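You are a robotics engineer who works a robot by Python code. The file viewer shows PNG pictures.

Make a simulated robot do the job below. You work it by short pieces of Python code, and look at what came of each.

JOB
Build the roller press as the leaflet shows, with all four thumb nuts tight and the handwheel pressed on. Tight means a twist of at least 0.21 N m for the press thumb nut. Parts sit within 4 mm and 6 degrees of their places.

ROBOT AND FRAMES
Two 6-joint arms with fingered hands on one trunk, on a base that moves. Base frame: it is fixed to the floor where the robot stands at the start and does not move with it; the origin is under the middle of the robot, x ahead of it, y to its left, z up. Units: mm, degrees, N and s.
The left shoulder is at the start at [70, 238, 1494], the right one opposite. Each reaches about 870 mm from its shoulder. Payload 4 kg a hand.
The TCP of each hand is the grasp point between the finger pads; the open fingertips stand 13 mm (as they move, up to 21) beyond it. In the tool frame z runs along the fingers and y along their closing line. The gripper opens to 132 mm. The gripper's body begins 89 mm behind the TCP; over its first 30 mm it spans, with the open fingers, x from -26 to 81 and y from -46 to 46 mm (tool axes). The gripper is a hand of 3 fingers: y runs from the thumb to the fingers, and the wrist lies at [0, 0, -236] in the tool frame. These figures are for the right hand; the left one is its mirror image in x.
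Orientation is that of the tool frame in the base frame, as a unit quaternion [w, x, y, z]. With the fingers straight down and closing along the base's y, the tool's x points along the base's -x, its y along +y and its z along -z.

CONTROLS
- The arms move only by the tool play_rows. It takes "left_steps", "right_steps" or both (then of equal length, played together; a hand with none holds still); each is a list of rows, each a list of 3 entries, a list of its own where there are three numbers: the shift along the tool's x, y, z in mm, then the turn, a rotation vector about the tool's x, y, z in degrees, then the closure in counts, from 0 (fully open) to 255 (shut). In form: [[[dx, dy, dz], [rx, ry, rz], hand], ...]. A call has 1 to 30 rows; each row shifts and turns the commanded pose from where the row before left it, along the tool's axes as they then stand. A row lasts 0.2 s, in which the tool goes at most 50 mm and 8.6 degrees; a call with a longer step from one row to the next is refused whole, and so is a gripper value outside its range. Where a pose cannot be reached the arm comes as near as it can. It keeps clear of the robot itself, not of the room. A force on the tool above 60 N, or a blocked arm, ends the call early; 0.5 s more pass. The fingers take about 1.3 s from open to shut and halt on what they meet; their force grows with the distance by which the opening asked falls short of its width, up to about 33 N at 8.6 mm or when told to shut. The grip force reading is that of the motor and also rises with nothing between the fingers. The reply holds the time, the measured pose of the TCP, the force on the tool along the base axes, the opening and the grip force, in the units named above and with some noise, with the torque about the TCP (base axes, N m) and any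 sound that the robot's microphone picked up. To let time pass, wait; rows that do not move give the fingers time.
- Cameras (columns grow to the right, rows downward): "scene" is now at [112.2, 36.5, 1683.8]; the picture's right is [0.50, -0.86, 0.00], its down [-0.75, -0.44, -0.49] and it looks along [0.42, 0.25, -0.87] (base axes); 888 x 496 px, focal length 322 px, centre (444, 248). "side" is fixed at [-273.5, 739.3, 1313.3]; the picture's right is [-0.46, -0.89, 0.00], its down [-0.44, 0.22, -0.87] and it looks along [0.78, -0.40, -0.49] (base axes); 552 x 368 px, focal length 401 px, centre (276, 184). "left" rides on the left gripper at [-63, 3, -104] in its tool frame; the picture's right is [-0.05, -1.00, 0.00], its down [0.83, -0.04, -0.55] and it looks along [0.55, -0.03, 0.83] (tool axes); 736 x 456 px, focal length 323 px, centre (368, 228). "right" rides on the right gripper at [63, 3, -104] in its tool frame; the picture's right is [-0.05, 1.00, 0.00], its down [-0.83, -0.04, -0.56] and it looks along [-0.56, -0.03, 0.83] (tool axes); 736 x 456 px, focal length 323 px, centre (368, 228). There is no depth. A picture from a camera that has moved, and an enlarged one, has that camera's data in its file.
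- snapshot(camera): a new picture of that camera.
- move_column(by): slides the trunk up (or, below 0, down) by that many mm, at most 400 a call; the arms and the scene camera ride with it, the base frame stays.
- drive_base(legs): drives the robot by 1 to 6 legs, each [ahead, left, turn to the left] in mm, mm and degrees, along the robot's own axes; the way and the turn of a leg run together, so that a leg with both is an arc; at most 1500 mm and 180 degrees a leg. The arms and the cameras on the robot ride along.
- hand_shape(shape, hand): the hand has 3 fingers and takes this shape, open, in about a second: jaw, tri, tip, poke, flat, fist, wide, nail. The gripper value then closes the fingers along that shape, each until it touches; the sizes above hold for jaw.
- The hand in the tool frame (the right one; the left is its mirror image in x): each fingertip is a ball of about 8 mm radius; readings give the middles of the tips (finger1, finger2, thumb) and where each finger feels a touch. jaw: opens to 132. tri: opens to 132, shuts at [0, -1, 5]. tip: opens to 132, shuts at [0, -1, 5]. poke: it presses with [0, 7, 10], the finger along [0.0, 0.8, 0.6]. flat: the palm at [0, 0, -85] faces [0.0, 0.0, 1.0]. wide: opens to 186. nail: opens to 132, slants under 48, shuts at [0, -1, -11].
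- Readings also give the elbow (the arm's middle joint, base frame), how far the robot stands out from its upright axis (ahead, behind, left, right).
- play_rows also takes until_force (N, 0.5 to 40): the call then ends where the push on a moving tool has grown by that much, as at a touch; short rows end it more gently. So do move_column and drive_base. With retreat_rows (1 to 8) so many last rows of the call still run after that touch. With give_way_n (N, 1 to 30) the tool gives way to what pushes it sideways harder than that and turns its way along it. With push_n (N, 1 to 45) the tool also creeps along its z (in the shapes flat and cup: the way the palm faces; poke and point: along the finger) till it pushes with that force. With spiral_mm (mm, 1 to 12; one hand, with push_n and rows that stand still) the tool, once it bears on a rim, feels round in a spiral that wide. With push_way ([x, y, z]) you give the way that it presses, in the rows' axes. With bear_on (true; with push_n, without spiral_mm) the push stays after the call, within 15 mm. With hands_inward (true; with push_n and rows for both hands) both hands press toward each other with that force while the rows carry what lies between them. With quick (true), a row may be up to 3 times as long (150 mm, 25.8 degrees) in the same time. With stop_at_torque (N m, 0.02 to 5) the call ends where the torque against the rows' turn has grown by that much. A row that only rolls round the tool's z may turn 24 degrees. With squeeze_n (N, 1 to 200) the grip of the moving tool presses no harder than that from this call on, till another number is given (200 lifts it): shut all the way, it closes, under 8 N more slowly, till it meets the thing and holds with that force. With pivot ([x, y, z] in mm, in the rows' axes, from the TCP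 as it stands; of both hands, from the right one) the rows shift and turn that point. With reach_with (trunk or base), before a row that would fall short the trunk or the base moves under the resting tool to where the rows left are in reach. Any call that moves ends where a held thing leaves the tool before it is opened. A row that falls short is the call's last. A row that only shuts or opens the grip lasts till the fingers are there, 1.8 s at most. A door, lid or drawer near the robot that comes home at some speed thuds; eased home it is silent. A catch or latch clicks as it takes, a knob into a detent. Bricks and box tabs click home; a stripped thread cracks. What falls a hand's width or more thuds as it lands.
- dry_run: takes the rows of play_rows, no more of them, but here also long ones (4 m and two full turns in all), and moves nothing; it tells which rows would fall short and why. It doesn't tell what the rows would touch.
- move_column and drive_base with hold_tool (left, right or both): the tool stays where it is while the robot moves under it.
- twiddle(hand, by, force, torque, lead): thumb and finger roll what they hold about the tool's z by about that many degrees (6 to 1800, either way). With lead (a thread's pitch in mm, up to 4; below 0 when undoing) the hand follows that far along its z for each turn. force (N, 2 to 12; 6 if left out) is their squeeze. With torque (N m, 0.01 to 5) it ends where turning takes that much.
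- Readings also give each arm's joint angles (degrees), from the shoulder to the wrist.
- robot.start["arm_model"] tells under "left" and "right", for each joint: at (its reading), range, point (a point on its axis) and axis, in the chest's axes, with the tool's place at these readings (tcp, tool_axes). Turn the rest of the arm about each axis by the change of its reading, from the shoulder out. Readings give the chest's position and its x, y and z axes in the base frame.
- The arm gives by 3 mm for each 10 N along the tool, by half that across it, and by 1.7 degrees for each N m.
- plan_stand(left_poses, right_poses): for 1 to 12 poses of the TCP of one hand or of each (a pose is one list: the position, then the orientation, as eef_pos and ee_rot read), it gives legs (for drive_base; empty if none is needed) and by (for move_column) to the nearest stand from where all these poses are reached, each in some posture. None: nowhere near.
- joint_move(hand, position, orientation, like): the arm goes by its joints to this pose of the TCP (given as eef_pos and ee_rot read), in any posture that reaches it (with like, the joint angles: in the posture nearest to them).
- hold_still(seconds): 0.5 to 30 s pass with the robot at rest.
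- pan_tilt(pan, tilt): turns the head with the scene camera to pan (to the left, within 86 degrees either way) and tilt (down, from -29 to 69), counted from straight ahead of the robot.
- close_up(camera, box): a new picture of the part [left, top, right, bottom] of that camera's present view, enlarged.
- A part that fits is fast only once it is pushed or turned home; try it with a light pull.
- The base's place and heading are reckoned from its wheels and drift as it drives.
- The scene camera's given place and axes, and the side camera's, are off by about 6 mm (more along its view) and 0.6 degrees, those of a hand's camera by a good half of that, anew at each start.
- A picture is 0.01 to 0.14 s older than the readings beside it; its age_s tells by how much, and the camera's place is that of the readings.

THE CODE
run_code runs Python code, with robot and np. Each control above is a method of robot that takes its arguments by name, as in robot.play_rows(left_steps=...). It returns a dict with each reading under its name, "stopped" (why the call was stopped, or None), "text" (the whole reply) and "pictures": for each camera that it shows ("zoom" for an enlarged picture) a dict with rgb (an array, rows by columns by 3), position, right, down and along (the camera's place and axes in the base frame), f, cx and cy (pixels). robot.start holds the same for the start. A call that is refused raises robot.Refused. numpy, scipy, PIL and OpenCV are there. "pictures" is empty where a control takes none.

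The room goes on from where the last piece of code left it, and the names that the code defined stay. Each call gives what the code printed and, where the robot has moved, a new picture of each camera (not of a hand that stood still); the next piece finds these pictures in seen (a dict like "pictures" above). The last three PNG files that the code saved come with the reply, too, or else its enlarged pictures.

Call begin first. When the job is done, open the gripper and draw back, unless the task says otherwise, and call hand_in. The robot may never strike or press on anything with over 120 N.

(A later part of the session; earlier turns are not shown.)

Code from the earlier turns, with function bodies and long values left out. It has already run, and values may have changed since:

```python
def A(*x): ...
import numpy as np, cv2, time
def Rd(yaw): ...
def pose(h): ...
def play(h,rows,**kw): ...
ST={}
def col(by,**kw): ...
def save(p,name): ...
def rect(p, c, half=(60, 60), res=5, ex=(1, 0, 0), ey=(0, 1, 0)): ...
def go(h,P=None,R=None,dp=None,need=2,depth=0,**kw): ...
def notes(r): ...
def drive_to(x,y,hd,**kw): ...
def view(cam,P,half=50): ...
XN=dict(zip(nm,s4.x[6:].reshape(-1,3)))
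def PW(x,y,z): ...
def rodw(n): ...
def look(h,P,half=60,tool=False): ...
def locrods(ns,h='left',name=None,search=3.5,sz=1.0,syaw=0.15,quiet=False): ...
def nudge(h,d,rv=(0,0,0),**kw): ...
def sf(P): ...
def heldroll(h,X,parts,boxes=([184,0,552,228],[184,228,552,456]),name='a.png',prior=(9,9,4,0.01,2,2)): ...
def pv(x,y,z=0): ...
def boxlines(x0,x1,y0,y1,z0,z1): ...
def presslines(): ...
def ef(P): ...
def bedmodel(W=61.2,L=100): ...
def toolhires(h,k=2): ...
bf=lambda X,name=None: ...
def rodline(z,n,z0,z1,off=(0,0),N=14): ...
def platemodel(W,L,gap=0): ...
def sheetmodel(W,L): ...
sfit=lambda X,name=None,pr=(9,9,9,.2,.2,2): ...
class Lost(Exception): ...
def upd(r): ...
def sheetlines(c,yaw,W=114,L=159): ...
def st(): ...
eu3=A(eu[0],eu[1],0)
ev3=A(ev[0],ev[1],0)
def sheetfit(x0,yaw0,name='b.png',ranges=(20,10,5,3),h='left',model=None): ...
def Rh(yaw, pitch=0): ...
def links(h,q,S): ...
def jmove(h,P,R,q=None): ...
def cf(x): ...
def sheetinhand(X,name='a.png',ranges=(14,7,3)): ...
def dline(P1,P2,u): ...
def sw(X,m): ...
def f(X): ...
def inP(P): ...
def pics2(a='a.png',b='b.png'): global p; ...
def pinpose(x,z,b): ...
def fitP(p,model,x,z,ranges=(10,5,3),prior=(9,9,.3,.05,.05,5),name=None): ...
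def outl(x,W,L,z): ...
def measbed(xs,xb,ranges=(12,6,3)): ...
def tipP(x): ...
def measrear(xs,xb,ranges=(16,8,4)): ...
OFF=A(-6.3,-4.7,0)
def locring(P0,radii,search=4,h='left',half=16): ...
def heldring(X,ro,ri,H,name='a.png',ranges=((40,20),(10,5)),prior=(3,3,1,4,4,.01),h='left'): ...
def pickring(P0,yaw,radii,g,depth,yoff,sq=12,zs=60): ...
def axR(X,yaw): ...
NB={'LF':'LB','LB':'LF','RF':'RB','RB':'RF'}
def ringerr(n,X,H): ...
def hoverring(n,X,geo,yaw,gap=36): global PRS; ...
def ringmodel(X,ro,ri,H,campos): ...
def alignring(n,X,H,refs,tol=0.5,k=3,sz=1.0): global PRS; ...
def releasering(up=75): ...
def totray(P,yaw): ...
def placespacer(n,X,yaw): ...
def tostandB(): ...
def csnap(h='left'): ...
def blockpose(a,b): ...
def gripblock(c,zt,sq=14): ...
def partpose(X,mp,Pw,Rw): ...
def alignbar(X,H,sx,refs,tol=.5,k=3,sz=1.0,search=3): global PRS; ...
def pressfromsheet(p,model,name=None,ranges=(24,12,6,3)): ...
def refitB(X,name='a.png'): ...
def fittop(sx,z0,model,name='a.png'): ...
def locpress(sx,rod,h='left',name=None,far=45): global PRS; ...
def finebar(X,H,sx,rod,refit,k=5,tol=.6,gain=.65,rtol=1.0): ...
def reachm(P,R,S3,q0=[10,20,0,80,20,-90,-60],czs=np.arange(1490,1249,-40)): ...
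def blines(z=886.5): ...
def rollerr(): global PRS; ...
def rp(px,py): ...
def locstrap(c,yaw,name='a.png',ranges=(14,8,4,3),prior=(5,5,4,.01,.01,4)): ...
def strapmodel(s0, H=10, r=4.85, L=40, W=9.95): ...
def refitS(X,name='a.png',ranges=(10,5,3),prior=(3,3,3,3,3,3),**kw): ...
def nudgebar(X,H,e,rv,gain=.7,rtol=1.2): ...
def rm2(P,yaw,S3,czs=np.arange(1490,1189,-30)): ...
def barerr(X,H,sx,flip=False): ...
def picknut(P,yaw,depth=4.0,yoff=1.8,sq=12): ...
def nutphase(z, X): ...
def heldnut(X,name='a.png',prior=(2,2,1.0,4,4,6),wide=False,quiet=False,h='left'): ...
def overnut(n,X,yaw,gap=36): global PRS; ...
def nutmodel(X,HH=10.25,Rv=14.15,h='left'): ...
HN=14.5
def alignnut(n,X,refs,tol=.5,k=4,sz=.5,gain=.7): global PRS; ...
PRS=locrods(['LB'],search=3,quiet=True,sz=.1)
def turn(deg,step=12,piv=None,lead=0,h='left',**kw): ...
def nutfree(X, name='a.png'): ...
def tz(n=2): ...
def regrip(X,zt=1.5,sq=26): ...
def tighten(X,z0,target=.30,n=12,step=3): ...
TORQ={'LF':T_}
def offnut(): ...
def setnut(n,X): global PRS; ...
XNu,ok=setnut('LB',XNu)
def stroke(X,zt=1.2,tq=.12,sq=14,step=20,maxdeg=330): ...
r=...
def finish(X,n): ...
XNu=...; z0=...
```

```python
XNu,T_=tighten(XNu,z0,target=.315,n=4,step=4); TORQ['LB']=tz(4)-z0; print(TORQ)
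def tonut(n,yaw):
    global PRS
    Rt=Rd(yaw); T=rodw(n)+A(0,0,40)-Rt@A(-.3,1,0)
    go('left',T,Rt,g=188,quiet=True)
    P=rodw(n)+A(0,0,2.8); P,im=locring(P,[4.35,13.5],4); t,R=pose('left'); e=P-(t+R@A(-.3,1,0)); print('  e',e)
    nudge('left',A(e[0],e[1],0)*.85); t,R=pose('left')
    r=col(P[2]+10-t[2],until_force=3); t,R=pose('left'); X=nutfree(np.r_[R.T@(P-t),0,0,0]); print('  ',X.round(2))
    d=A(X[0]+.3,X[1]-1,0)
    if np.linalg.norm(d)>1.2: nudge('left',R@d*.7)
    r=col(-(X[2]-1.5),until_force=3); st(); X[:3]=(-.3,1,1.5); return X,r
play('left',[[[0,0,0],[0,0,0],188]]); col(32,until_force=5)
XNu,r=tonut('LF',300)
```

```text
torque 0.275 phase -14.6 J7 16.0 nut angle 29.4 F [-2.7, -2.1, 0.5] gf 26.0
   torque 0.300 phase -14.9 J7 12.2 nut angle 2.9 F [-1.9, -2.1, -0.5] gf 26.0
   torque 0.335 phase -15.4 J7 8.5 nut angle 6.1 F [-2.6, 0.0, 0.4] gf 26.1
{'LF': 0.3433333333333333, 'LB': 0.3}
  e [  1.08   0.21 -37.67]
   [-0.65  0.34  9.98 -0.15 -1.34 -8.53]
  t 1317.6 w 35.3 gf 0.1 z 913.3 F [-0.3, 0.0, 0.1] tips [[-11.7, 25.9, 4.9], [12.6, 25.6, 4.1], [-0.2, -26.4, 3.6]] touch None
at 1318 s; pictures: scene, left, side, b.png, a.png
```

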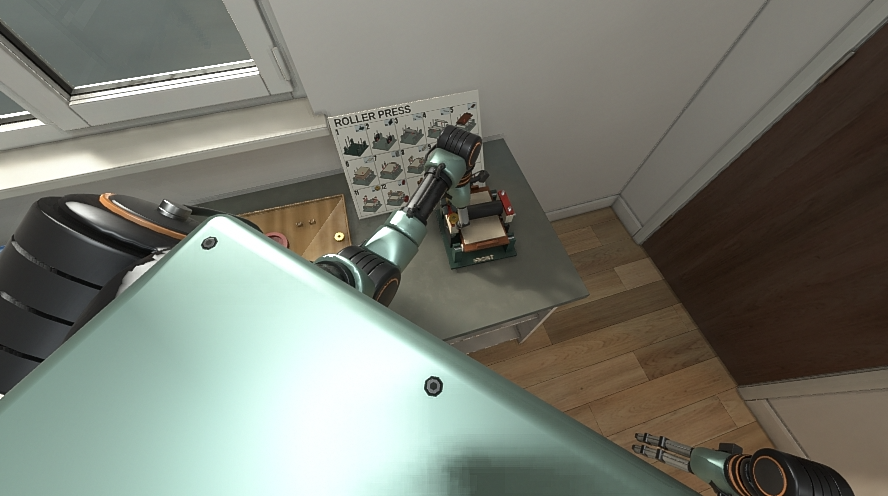

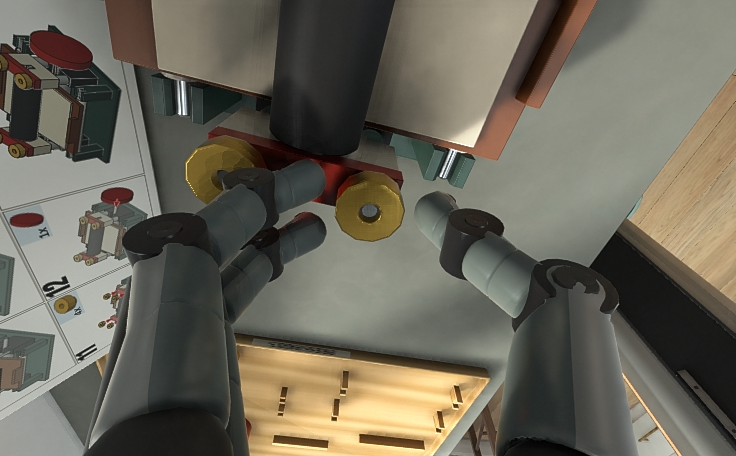

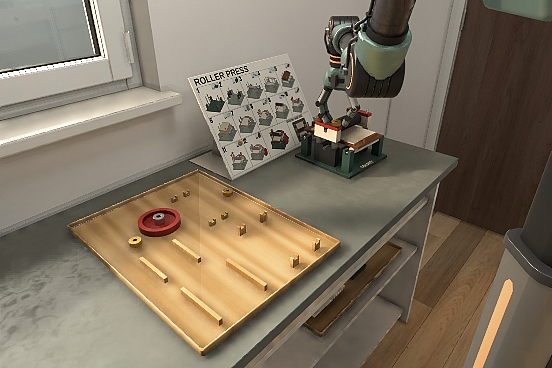

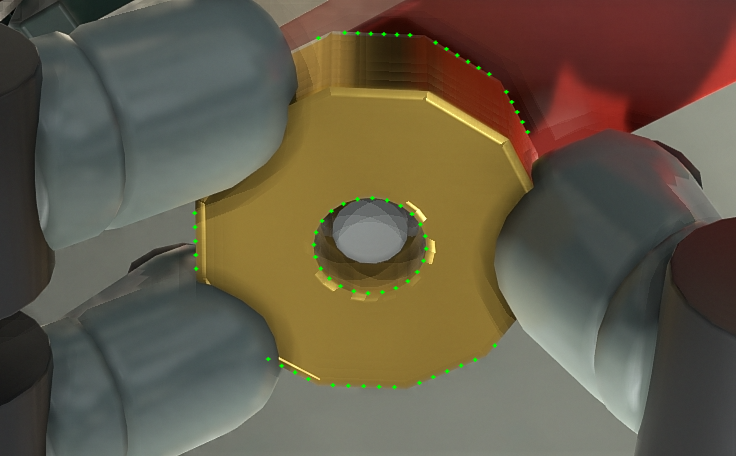

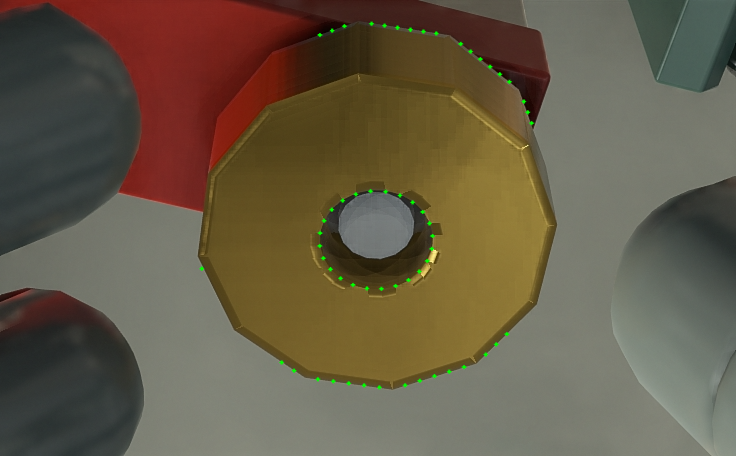

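```python
XNu,z0=regrip(XNu,zt=1.3); print('start angle %.1f'%((XNu[5]-ST['left_joint angles'][6])%30))
XNu,T_=tighten(XNu,z0,target=.285,n=10,step=2); print(tz(4)-z0)
```

```text
nut in tool [-0.78  0.94  1.23 -0.17 -0.76 -8.56]
  t 1321.0 w 19.2 gf 26.0 z 913.3 F [-0.2, -2.6, -0.6] tips [[-12.1, 14.5, 4.8], [12.0, 17.2, 4.8], [0.3, -18.1, 4.2]] touch [[-9.0, 11.1, 4.4], [9.0, 12.1, 5.2], [1.7, -11.5, 4.4]]
fit [-0.51  1.46  0.71 -0.37 -1.   -8.18] med res 0.10 58
zero -0.016666666666666666
start angle 26.5
   torque 0.217 phase -9.5 J7 53.7 nut angle 26.8 F [-1.0, -2.4, 0.0] gf 26.0
   torque 0.247 phase -11.7 J7 51.4 nut angle 26.9 F [-1.3, -3.0, -0.3] gf 25.6
   torque 0.247 phase -13.3 J7 49.8 nut angle 26.9 F [-1.5, -2.3, -0.6] gf 25.7
   torque 0.232 phase 14.6 J7 47.6 nut angle 27.0 F [-1.6, -2.0, 0.6] gf 25.7
   torque 0.192 phase 12.6 J7 45.5 nut angle 27.1 F [-3.3, -1.1, 0.4] gf 26.0
   torque 0.097 phase 10.5 J7 43.4 nut angle 27.1 F [-2.7, 1.7, -0.1] gf 26.1
   torque 0.147 phase 8.5 J7 41.2 nut angle 27.3 F [-2.4, 1.8, -0.4] gf 26.1
   torque 0.152 phase 6.6 J7 39.5 nut angle 27.1 F [-1.7, 4.1, -0.5] gf 25.6
   torque 0.182 phase 5.1 J7 37.7 nut angle 27.4 F [-1.3, 1.5, -0.5] gf 26.0
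   torque 0.207 phase 2.8 J7 35.5 nut angle 27.3 F [-2.6, 2.1, 0.1] gf 25.7
0.22916666666666669
at 1338 s; pictures: scene, left, side, a.png, b.png
```

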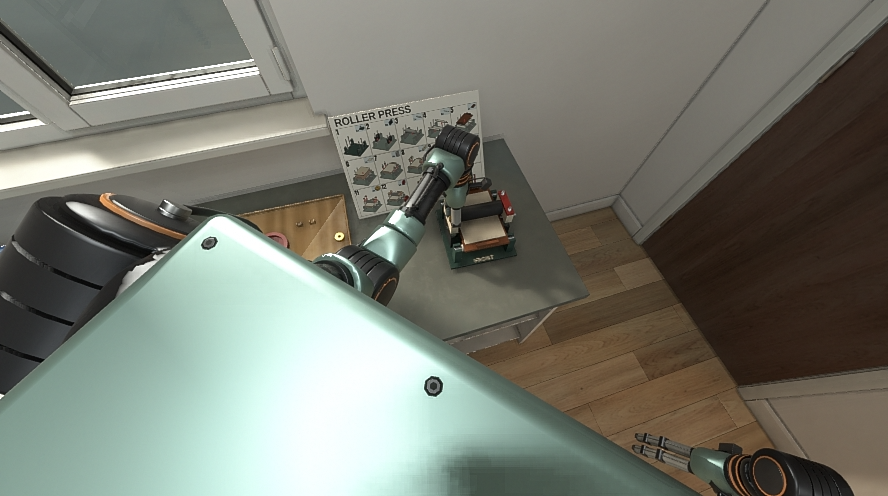

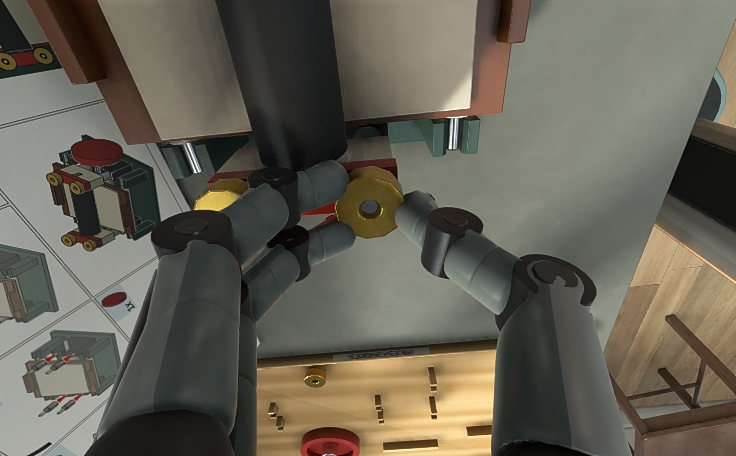

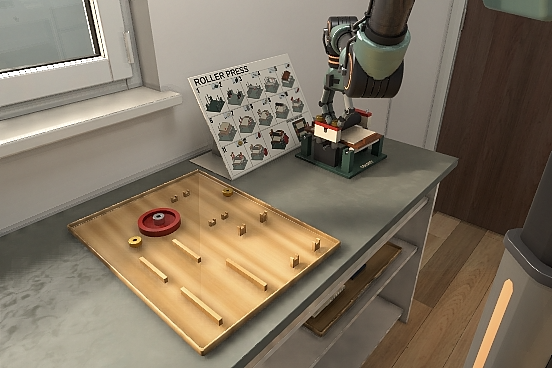

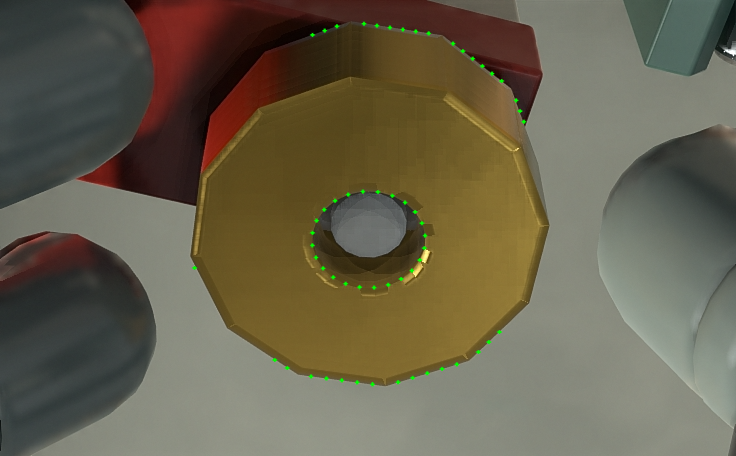

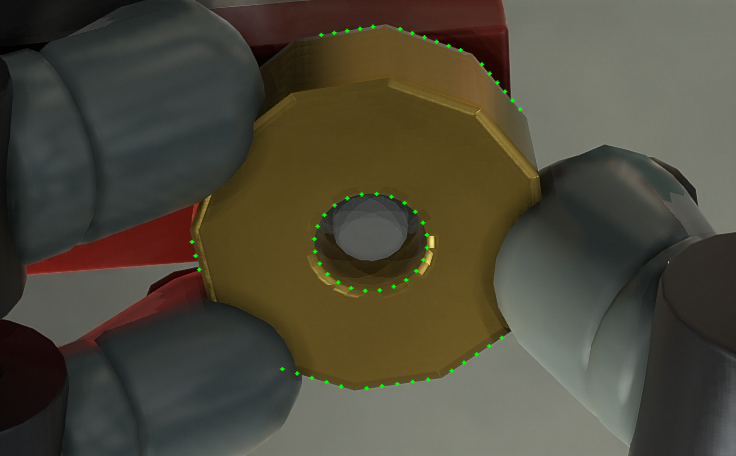

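```python
offnut(); go('left',PW(-200,0,955),Rd(280),quiet=True); go('left',[520,400,880],Rd(285),quiet=True)
drive_to(30,48,-25)
go('left',[500,520,860],Rd(290),quiet=True)
N2=XN['nut2']+OFF
go('left',N2+A(0,0,50)-Rd(292)@A(0,1.8,0),Rd(292),need=6); print(ST['chest position'],ST['left_joint angles'])
N2,im=locring(N2,[4.3,13.4],5); print(N2); save(im,'c.png')
```

```text
base [32.3, 47.9, -25.7] None
  trunk -> 1400 margin 7.4
left t 1353.2 p [475.1 691.1 832.9] yaw -68.4 z [ 0.  0. -1.] F [0.4, 0.1, 0.2] T [0.01, 0.03, -0.02] w 35.4 gf 0.0 stop None
[31.7, 47.8, 1400.7] [-18.8, 60.9, 0.0, 28.4, 94.5, -56.1, -20.6]
[474.58 695.72 781.72]
at 1353 s; pictures: scene, right, left, side, c.png
```

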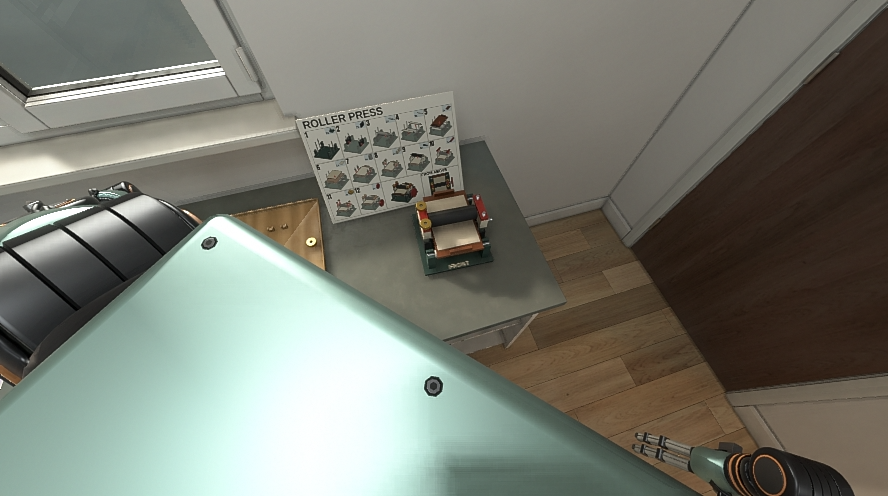

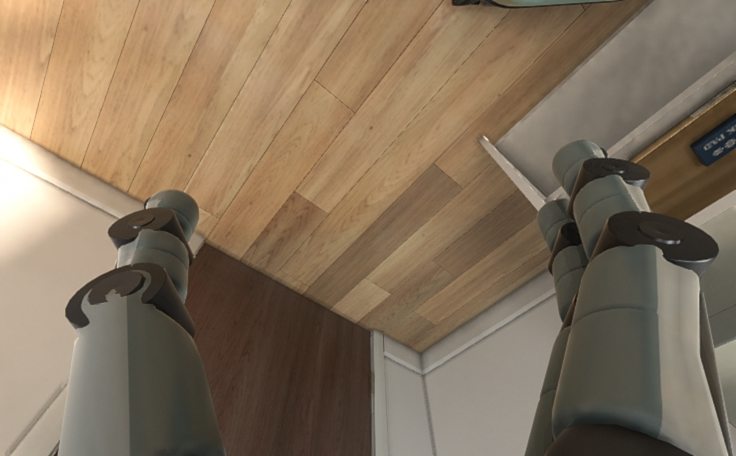

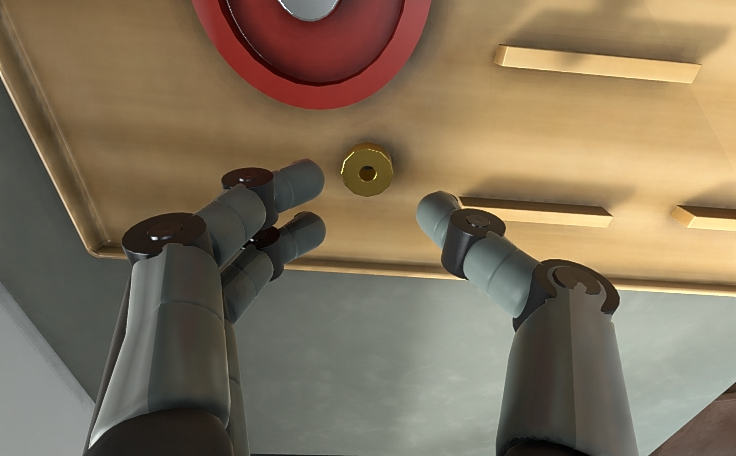

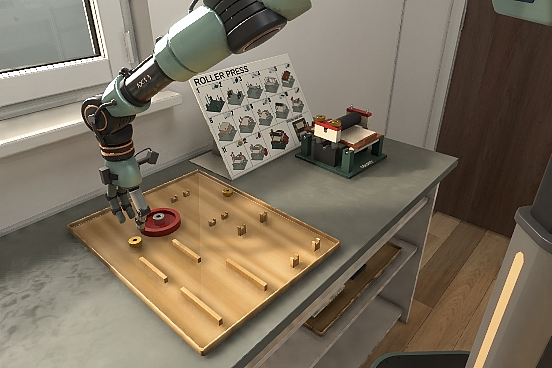

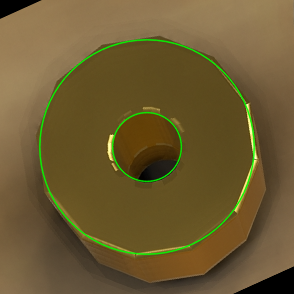

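```python
XNu=picknut(N2,292,depth=3.5); print(XNu)
if XNu is not None:
    XNu[0]=0; XNu=heldnut(XNu,prior=(2,2,1,.5,.5,6),wide=True,name='b.png'); col(70); XNu=heldnut(XNu,prior=(2,2,.5,3,3,6)); st()
    go('left',[520,480,870],Rd(250),quiet=True); go('left',PW(-200,10,960),Rd(200),quiet=True)
    XNu=heldnut(XNu,prior=(2,2,.5,3,3,6)); XNu=overnut('RB',XNu,198); e=ringerr('RB',XNu,HN)
```

```text
left t 1353.9 p [477.2 691.3 832.9] yaw -68.1 z [ 0.  0. -1.] F [0.3, -0.4, -0.4] T [-0.02, -0.02, 0.04] w 31.3 gf 0.2 stop None
err [-1.69  2.22  0.  ]
err [-1.14  1.3   0.  ]
err [-0.52 -0.89  0.  ]
  t 1359.7 w 31.3 gf 0.1 z 784.8 F [-0.6, -0.9, -1.0] tips [[-11.9, 24.1, 6.3], [12.1, 22.9, 5.5], [0.3, -23.9, 4.0]] touch None
  t 1361.4 w 19.4 gf 12.3 z 784.3 F [-0.8, -0.8, -0.3] tips [[-12.5, 16.7, 5.1], [12.5, 18.0, 5.2], [-0.2, -18.5, 4.6]] touch [[-8.7, 13.3, 5.1], [8.5, 12.3, 4.6], [0.5, -11.8, 4.2]]
[-0.54  3.17  2.59  0.    0.    0.  ]
fit [-0.39  2.1   1.64  0.01 -0.19 -1.21] med res 0.30 57
fit [-0.1   2.13  1.99  0.42 -0.93 -0.7 ] med res 0.46 57
  t 1362.8 w 19.4 gf 11.8 z 853.8 F [-0.7, -0.1, -0.9] tips [[-12.5, 16.7, 5.1], [12.5, 18.0, 5.2], [-0.2, -18.5, 4.6]] touch [[-9.4, 11.7, 4.8], [8.8, 12.2, 4.4], [-0.6, -12.1, 3.7]]
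fit [ 0.54  2.24  2.7  -0.49  0.79 -0.64] med res 0.41 57
left t 1371.2 p [679.8 -21.6 962.1] yaw -161.7 z [ 0. -0. -1.] F [0.4, 0.5, -0.6] T [-0.02, -0.02, -0.01] w 19.4 gf 12.3 stop None
fit [ 0.34  2.14  1.91  0.09 -0.11 -0.35] med res 0.07 57
press [633.18  40.46 914.88  19.42] shift [-1.43 -1.79  6.75  1.71] res [-6.7 -1.9  5.5  1.3  6.7 11.4]
[32.2, 46.0, 1421.2] [38.7, -1.7, 0.0, 58.5, -1.2, -96.9, -45.1]
  err [  4.42   0.69 -30.81] axis [-0. -0. -1.]
at 1371 s; pictures: scene, right, left, side, a.png, b.png, c.png
```

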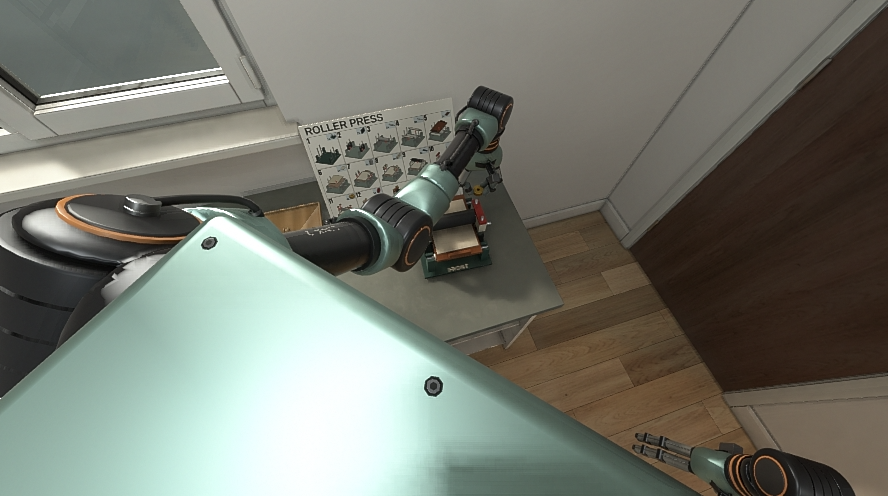

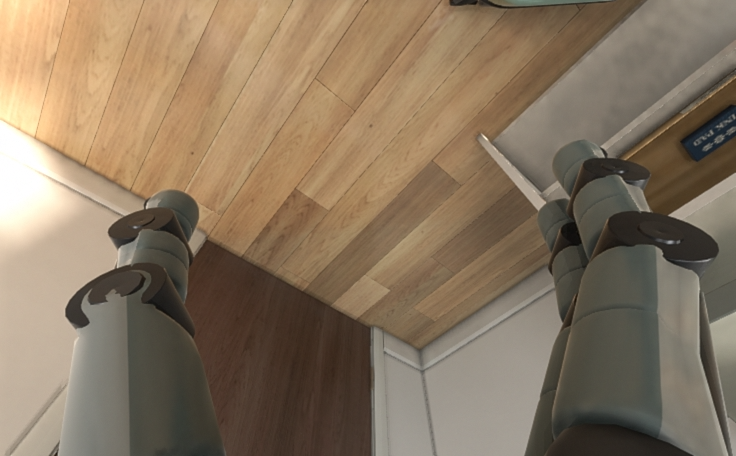

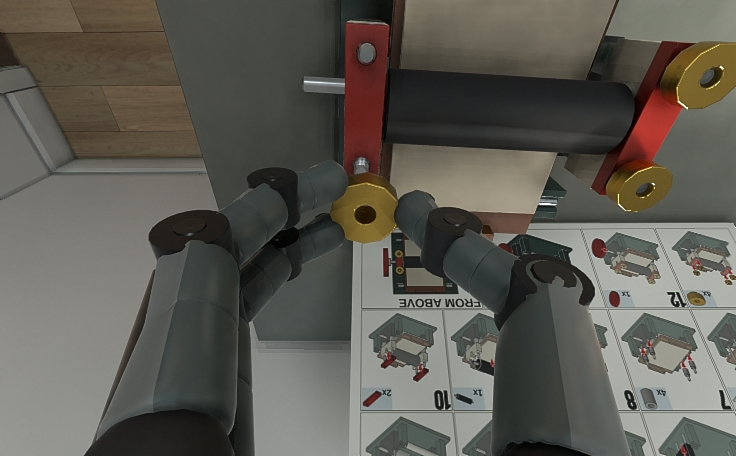

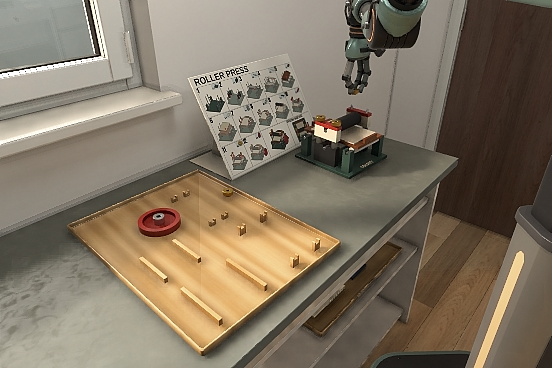

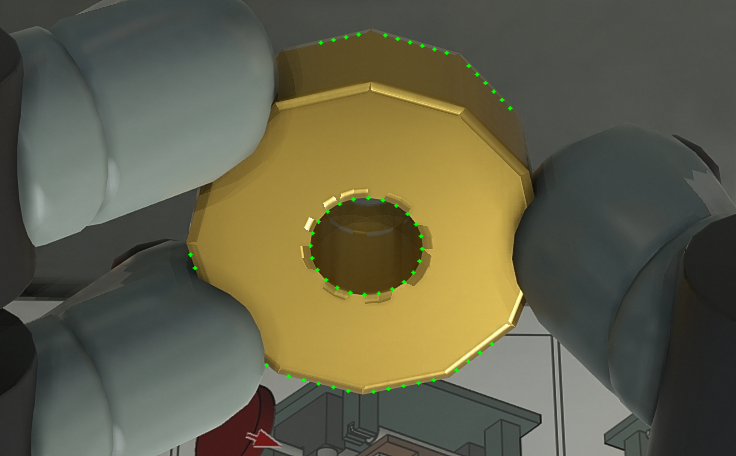

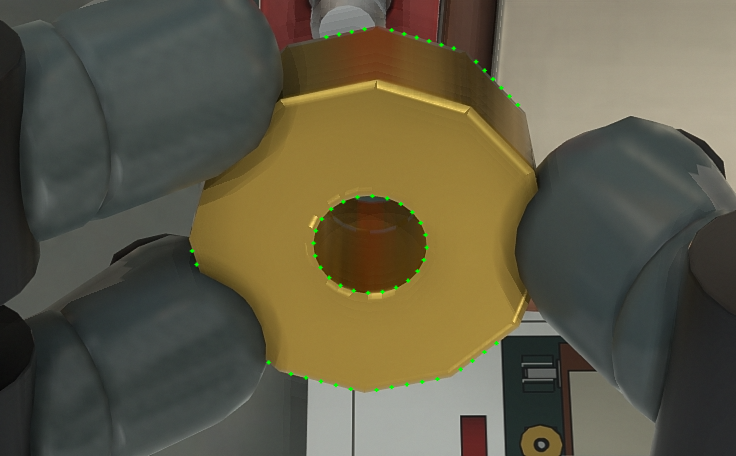

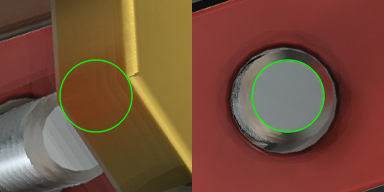

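```python
Prf=rodw('RF').copy(); PRS=A(0,0,908.6,17.7); PRS[:2]=(Prf-rodw('RF'))[:2]
PRS=locrods(['RF'],search=4,sz=.05,syaw=.02); e=ringerr('RB',XNu,HN)
nudge('left',A(e[0],e[1],0)*.9)
PRS=locrods(['RB','RF'],search=3,name='c.png',syaw=.4); e=ringerr('RB',XNu,HN)
```

```text
press [636.26  40.17 908.6   17.7 ] shift [ 0.63 -0.22  0.    0.  ] res [ 0. -0.  0.  0.]
  err [  5.58  -1.12 -37.09] axis [-0. -0. -1.]
press [635.47  40.52 908.75  17.81] shift [-0.79  0.35  0.15  0.11] res [-0.1 -0.   0.   0.   0.1  0.3]
  err [  1.61   0.52 -36.74] axis [-0. -0. -1.]
at 1372 s; pictures: scene, left, side, c.png
```

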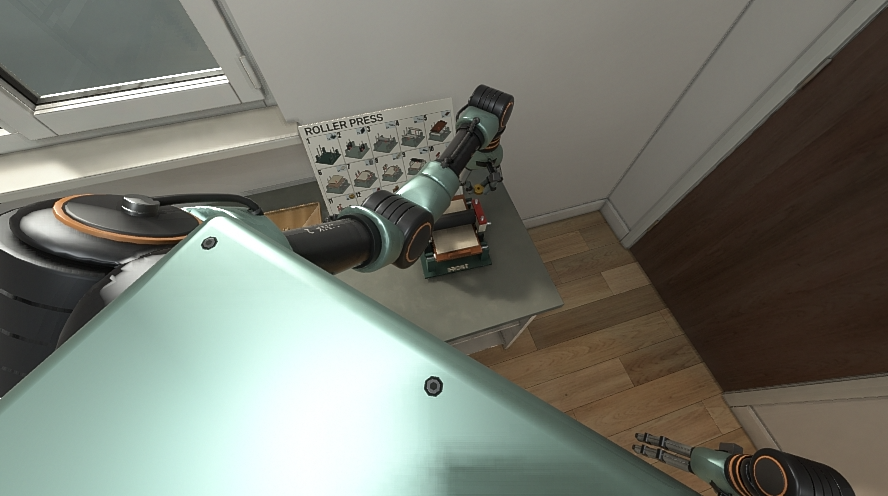

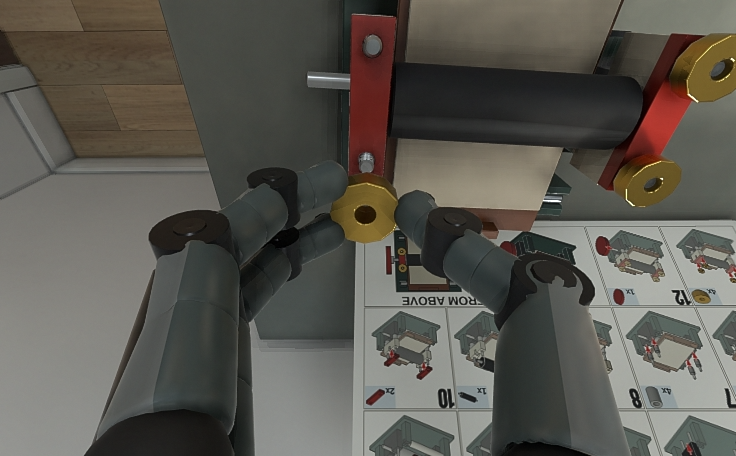

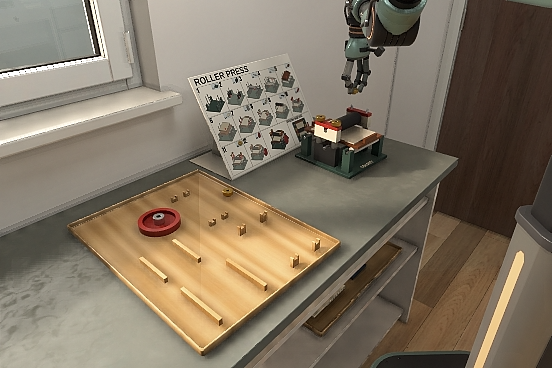

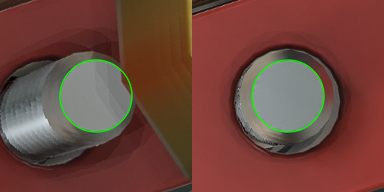

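```python
XNu,ok=setnut('RB',XNu); print(ok)
if ok:
    r=turn(ST['left_joint angles'][6]+163,step=15,piv=(XNu[0]*.5,XNu[1],0),push_n=2.5,stop_at_torque=0.12); XNu=heldnut(XNu,prior=(2,2,.5,3,3,6))
    if not r['stopped']: XNu,r=stroke(XNu)
save(view('side',rodw('RB'),30),'c.png')
```

```text
err [  1.62   0.53 -36.71] axis [-0. -0. -1.]
  err [  1.85   0.26 -36.5 ] axis [-0. -0. -1.]
  err [ -0.56  -0.37 -36.35] axis [-0. -0. -1.]
fit [ 0.27  2.16  1.76  0.2  -0.29 -0.78] med res 0.08 57
  err [-0.21  0.35 -3.2 ] axis [-0.01 -0.   -1.  ]
  >> stopped: the force on the tool changed by as much as was asked; the commanded pose is now the measured one
  t 1377.1 w 18.0 gf 9.2 z 917.9 F [-3.3, -0.2, 1.3] tips [[-12.0, 15.1, 4.6], [12.0, 16.4, 4.9], [0.2, -17.7, 3.3]] touch [[-8.7, 12.2, 4.8], [10.3, 13.0, 5.1], [2.4, -11.8, 3.3]]
fit [ 0.61  2.11  1.45 -0.05 -0.77  1.38] med res 0.11 59
  err [0.29 0.22 6.88] axis [-0.01 -0.01 -1.  ]
True
  turn t 1379.2 P [ 76.2  30.7 917.2] yaw 80 J7 -163.2 F [0.2, 3.5, 0.8] T [0.0, 0.0, 0.0] w 18.6 stop None
fit [ 0.76  1.9   1.31 -0.26 -1.31  1.06] med res 0.20 59
  turn t 1385.0 P [ 76.9  29.  917.9] yaw 48 J7 164.9 F [0.1, 0.0, -0.3] T [0.0, 0.0, -0.01] w 34.6 stop None
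  nut in tool [-0.24  1.4   1.19 -0.13 -0.95 -1.28]
  turn t 1390.9 P [ 76.2  31.  916.1] yaw 80 J7 -163.5 F [-1.2, -1.8, 1.9] T [0.01, -0.03, 0.02] w 19.7 stop None
fit [-0.44  1.08  0.58 -0.11 -1.51  0.2 ] med res 0.32 59
  top z 915.5
at 1391 s; pictures: scene, right, left, side, a.png, b.png, c.png
```

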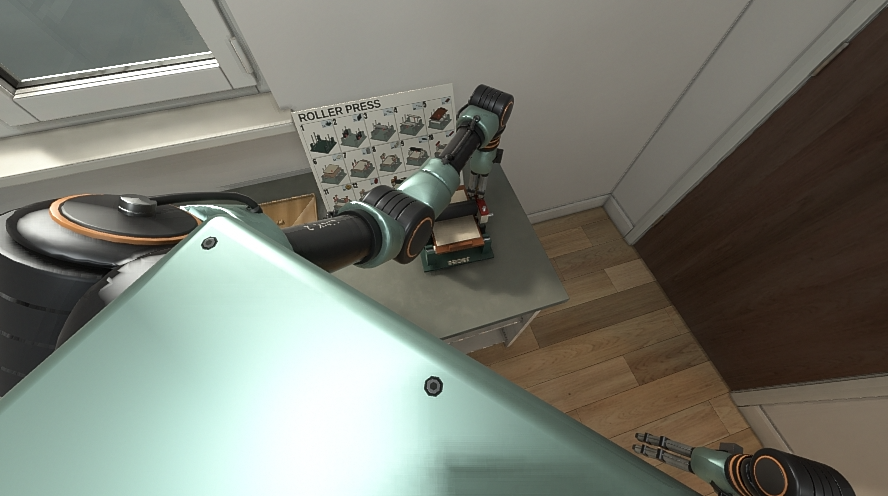

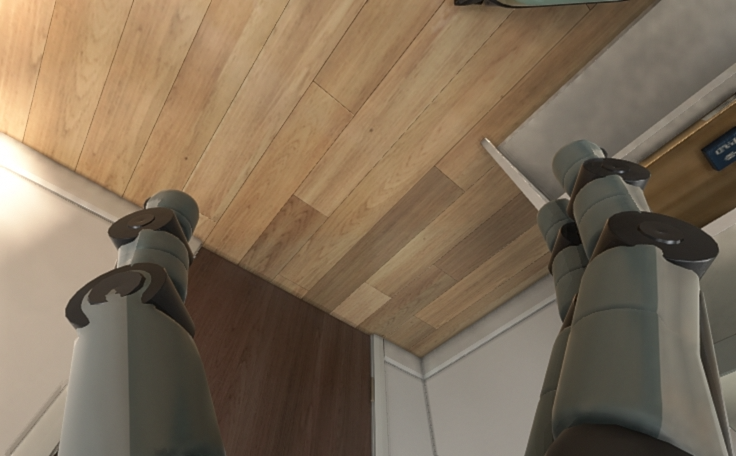

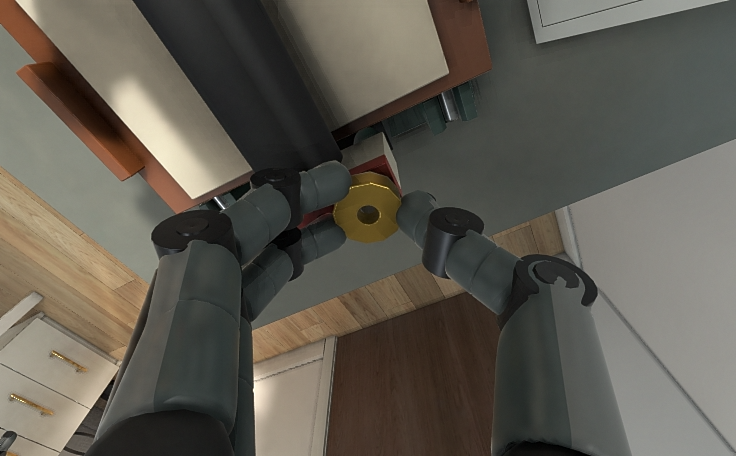

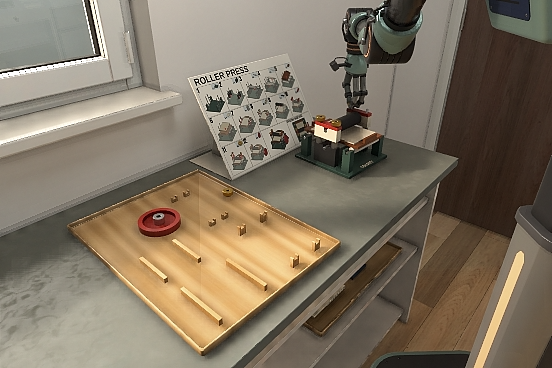

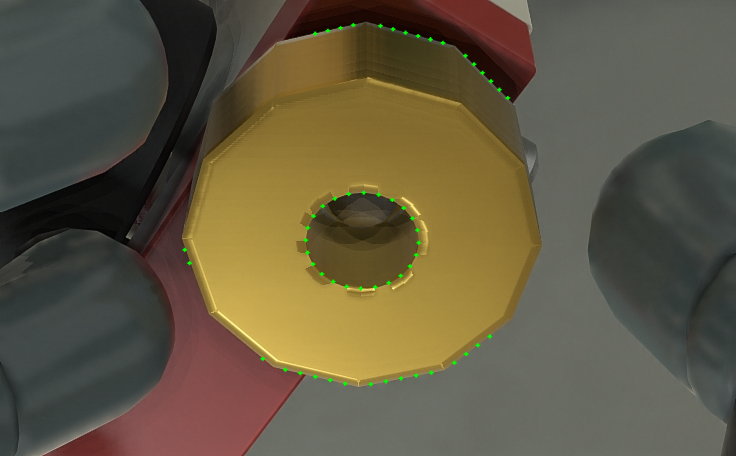

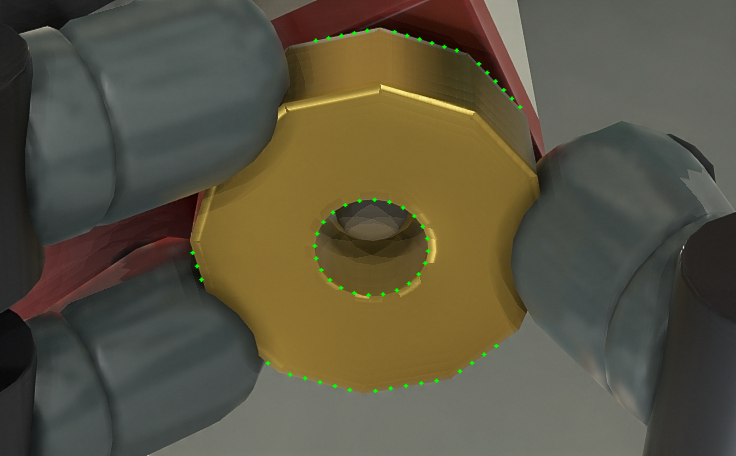

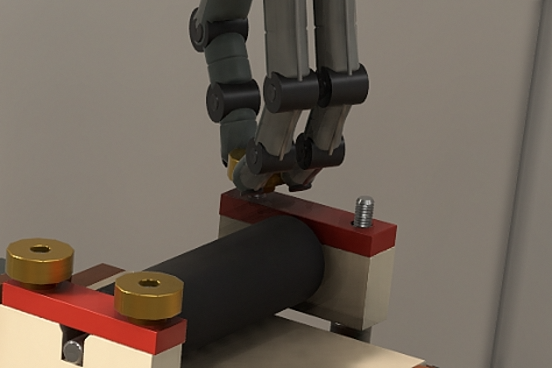

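```python
def finish(X,n):
    play('left',[[[0,0,0],[0,0,0],190]]); j7=ST['left_joint angles'][6]
    if j7<40: turn(-(60-j7),step=23,piv=(-.3,1,0))
    X,z0=regrip(X,zt=1.3,sq=31); print('start angle %.1f'%((X[5]-ST['left_joint angles'][6])%30))
    X,T_=tighten(X,z0,target=.245,n=14,step=8)
    if T_<.30: X,T_=tighten(X,z0,target=.305,n=10,step=4)
    TORQ[n]=tz(4)-z0; print(TORQ); return X,z0
for i in range(5):
    XNu,r=stroke(XNu,zt=1.4)
    if r['stopped']: break
st()
if r['stopped'] and 'torque' in r['stopped']: XNu,z0=finish(XNu,'RB')
save(view('side',rodw('RB'),30),'c.png')
```

```text
turn t 1395.3 P [ 76.1  29.8 916.2] yaw 48 J7 164.4 F [0.5, -0.7, 0.4] T [0.02, 0.0, -0.03] w 34.3 stop None
  nut in tool [ 0.02  0.41  0.32 -0.31 -0.91 -2.66]
  nut in tool [-0.75  0.36  0.02 -0.12 -1.01 -2.2 ]
  turn t 1401.6 P [ 78.   30.3 913.9] yaw 80 J7 -163.2 F [0.1, -0.2, 1.7] T [-0.01, -0.01, 0.0] w 19.1 stop None
fit [-1.21  1.18 -0.65 -0.35 -1.35 -5.58] med res 0.08 57
  top z 914.5
  turn t 1406.1 P [ 78.1  29.4 913. ] yaw 47 J7 163.9 F [-0.7, -0.4, 0.0] T [0.01, 0.0, -0.03] w 34.1 stop None
  nut in tool [-0.55  1.23 -1.82 -0.13 -1.04 -8.75]
  nut in tool [-0.7   0.59  1.16 -0.18 -1.03 -8.75]
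  turn t 1412.6 P [ 75.5  30.3 913.8] yaw 80 J7 -163.1 F [0.9, 0.8, -0.2] T [0.0, 0.01, 0.04] w 18.4 stop None
fit [ -0.38   1.46   0.52  -0.22  -1.3  -14.05] med res 0.08 61
  top z 913.2
  turn t 1417.1 P [ 77.6  30.2 915. ] yaw 48 J7 164.4 F [-0.5, 0.6, 0.5] T [-0.04, -0.01, 0.0] w 33.2 stop None
  nut in tool [-0.43  1.11  0.68 -0.2  -0.72 13.51]
  turn t 1422.7 P [ 77.5  28.9 911.9] yaw 80 J7 -162.8 F [2.1, -0.5, 3.0] T [-0.04, 0.01, 0.05] w 18.1 stop None
fit [-1.1   1.64  0.04  0.53 -1.36  6.27] med res 0.17 61
  top z 911.8
  turn t 1427.2 P [ 76.4  30.8 912.4] yaw 47 J7 164.0 F [0.4, -0.3, -0.5] T [-0.02, 0.03, 0.01] w 34.9 stop None
  nut in tool [ 0.4   1.48 -0.55  0.09 -2.18  3.38]
  nut in tool [ 0.09  1.05  0.46 -0.29 -0.56  3.14]
  >> stopped in row 6 (left hand): the torque grew by the amount asked; the commanded pose is now the measured one
  turn t 1431.1 P [ 75.4  26.9 912. ] yaw 306 J7 62.7 F [0.0, 0.2, -0.3] T [0.0, 0.02, 0.0] w 20.0 stop stopped in row 6 (left hand): the torque grew by the amount asked; the commanded pose is now the measured one
fit [-1.94  1.05 -1.48 -0.8  -0.86 13.54] med res 0.38 62
  top z 913.4
  t 1431.1 w 20.0 gf 13.9 z 911.6 F [0.0, 0.2, -0.3] tips [[-12.5, 17.3, 5.2], [11.7, 13.8, 3.4], [-0.5, -18.0, 3.2]] touch [[-9.0, 13.0, 4.6], [7.7, 10.5, 4.1], [-1.3, -11.5, 3.4]]
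  nut in tool [-2.09  1.49 -1.38 -0.42 -0.59 13.17]
  nut in tool [-1.58  1.06  0.66 -0.54 -0.64 13.35]
  t 1437.0 w 17.6 gf 30.7 z 912.0 F [-1.2, -0.8, 0.6] tips [[-11.8, 14.2, 5.5], [12.5, 16.8, 4.8], [-1.0, -17.6, 3.0]] touch [[-8.1, 10.7, 5.4], [7.6, 11.2, 5.3], [-0.5, -11.7, 3.1]]
fit [ 0.19  1.35 -0.18 -0.64 -0.98 12.99] med res 0.46 62
zero 0.006666666666666667
start angle 10.4
   torque 0.093 phase 10.7 J7 54.9 nut angle 15.8 F [-0.3, 0.4, -0.5] gf 30.9
   torque 0.168 phase 9.6 J7 46.9 nut angle 22.7 F [-3.1, 0.6, 0.5] gf 31.4
   torque 0.243 phase 8.6 J7 39.1 nut angle 29.5 F [-2.8, 0.6, 0.1] gf 31.0
   torque 0.203 phase 8.5 J7 31.0 nut angle 7.5 F [-2.4, 1.4, -2.5] gf 31.3
   torque 0.233 phase 7.8 J7 22.9 nut angle 14.9 F [-4.0, 0.4, -1.1] gf 30.6
   torque 0.258 phase 7.4 J7 15.0 nut angle 22.4 F [-3.1, 0.5, -2.3] gf 31.1
   torque 0.228 phase 7.0 J7 11.3 nut angle 25.7 F [-3.7, -1.5, -3.0] gf 30.8
   torque 0.268 phase 6.1 J7 7.0 nut angle 29.1 F [-4.4, 1.2, -1.5] gf 30.9
   torque 0.278 phase 5.7 J7 3.2 nut angle 2.5 F [-2.0, -2.5, -3.8] gf 31.1
   torque 0.288 phase 5.3 J7 -0.9 nut angle 6.2 F [-3.5, -0.3, -2.6] gf 31.4
   torque 0.298 phase 4.6 J7 -5.1 nut angle 9.7 F [-4.0, 0.1, -2.8] gf 31.1
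   torque 0.338 phase 3.8 J7 -8.7 nut angle 12.5 F [-2.9, 0.8, -3.6] gf 31.0
{'LF': 0.3433333333333333, 'LB': 0.3, 'RB': 0.31333333333333335}
at 1458 s; pictures: scene, left, side, a.png, b.png, c.png
```

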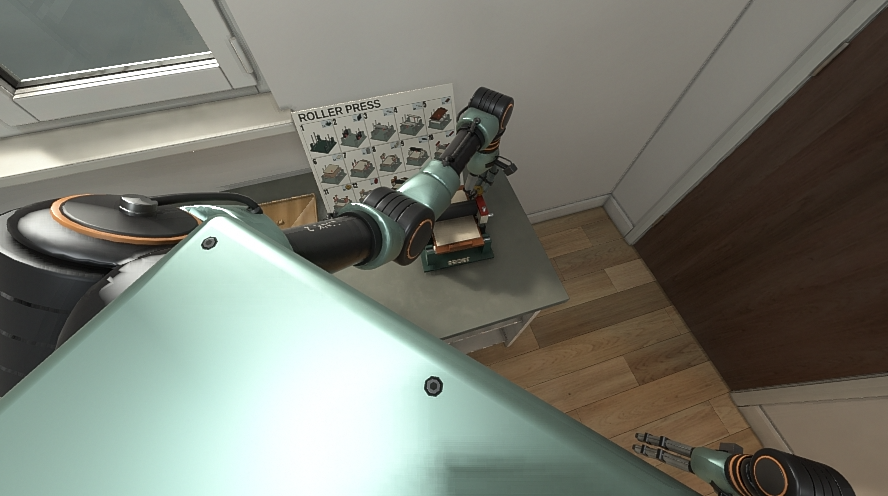

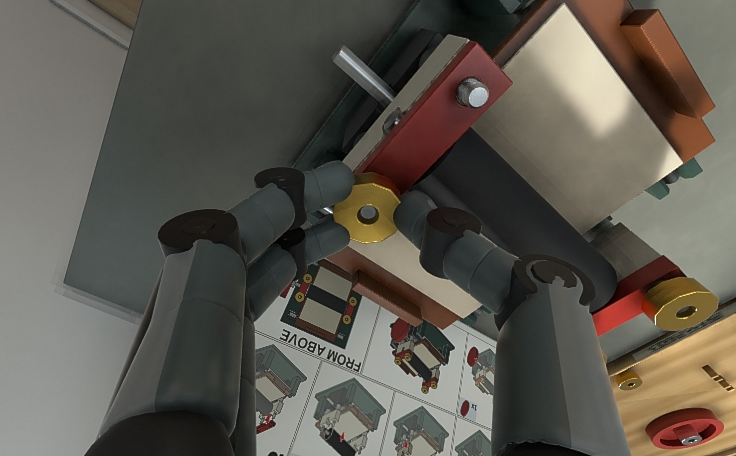

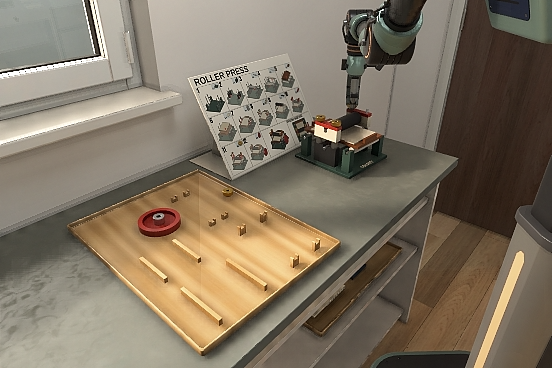

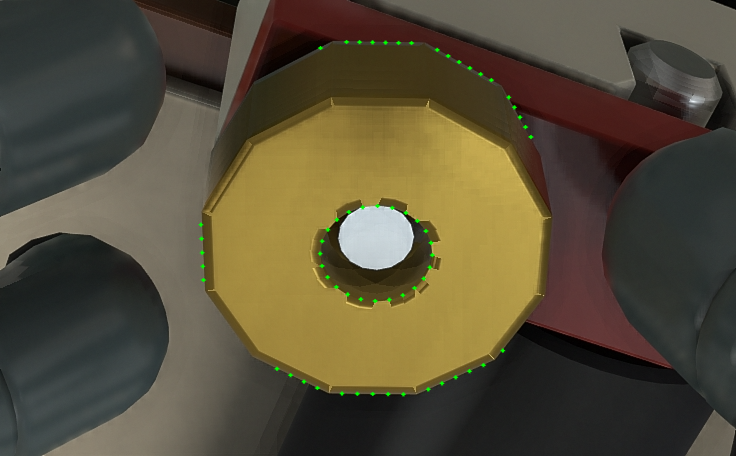

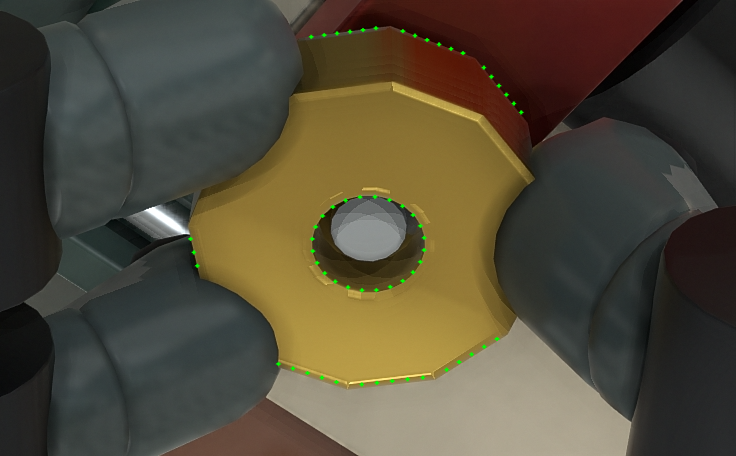

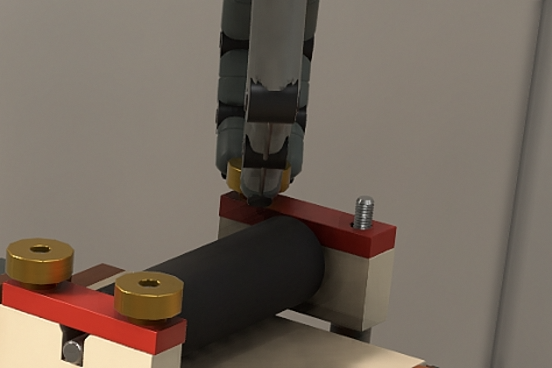

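```python
offnut(); go('left',PW(-200,10,960),Rd(270),quiet=True)
N4=XN['nut4']+OFF
go('left',N4+A(0,0,52)-Rd(292)@A(0,1.8,0),Rd(292),need=6); print(ST['chest position'],ST['left_joint angles'])
N4,im=locring(N4,[4.3,13.4],5); print(N4)
p=look('left',N4,45); save(np.hstack([rect(p,N4,(35,35),10,ex=-ev3,ey=eu3),cv2.resize(im,(700,700))]),'b.png')
```

```text
left t 1466.7 p [578.5 442.7 833.9] yaw -68.0 z [ 0.  0. -1.] F [0.4, -0.2, -0.1] T [-0.03, -0.05, 0.02] w 36.9 gf 0.2 stop None
[33.2, 48.8, 1407.1] [-13.5, 52.7, 0.0, 72.3, 57.5, -66.1, 32.5]
[579.19 442.56 781.81]
at 1467 s; pictures: scene, right, left, side, b.png
```

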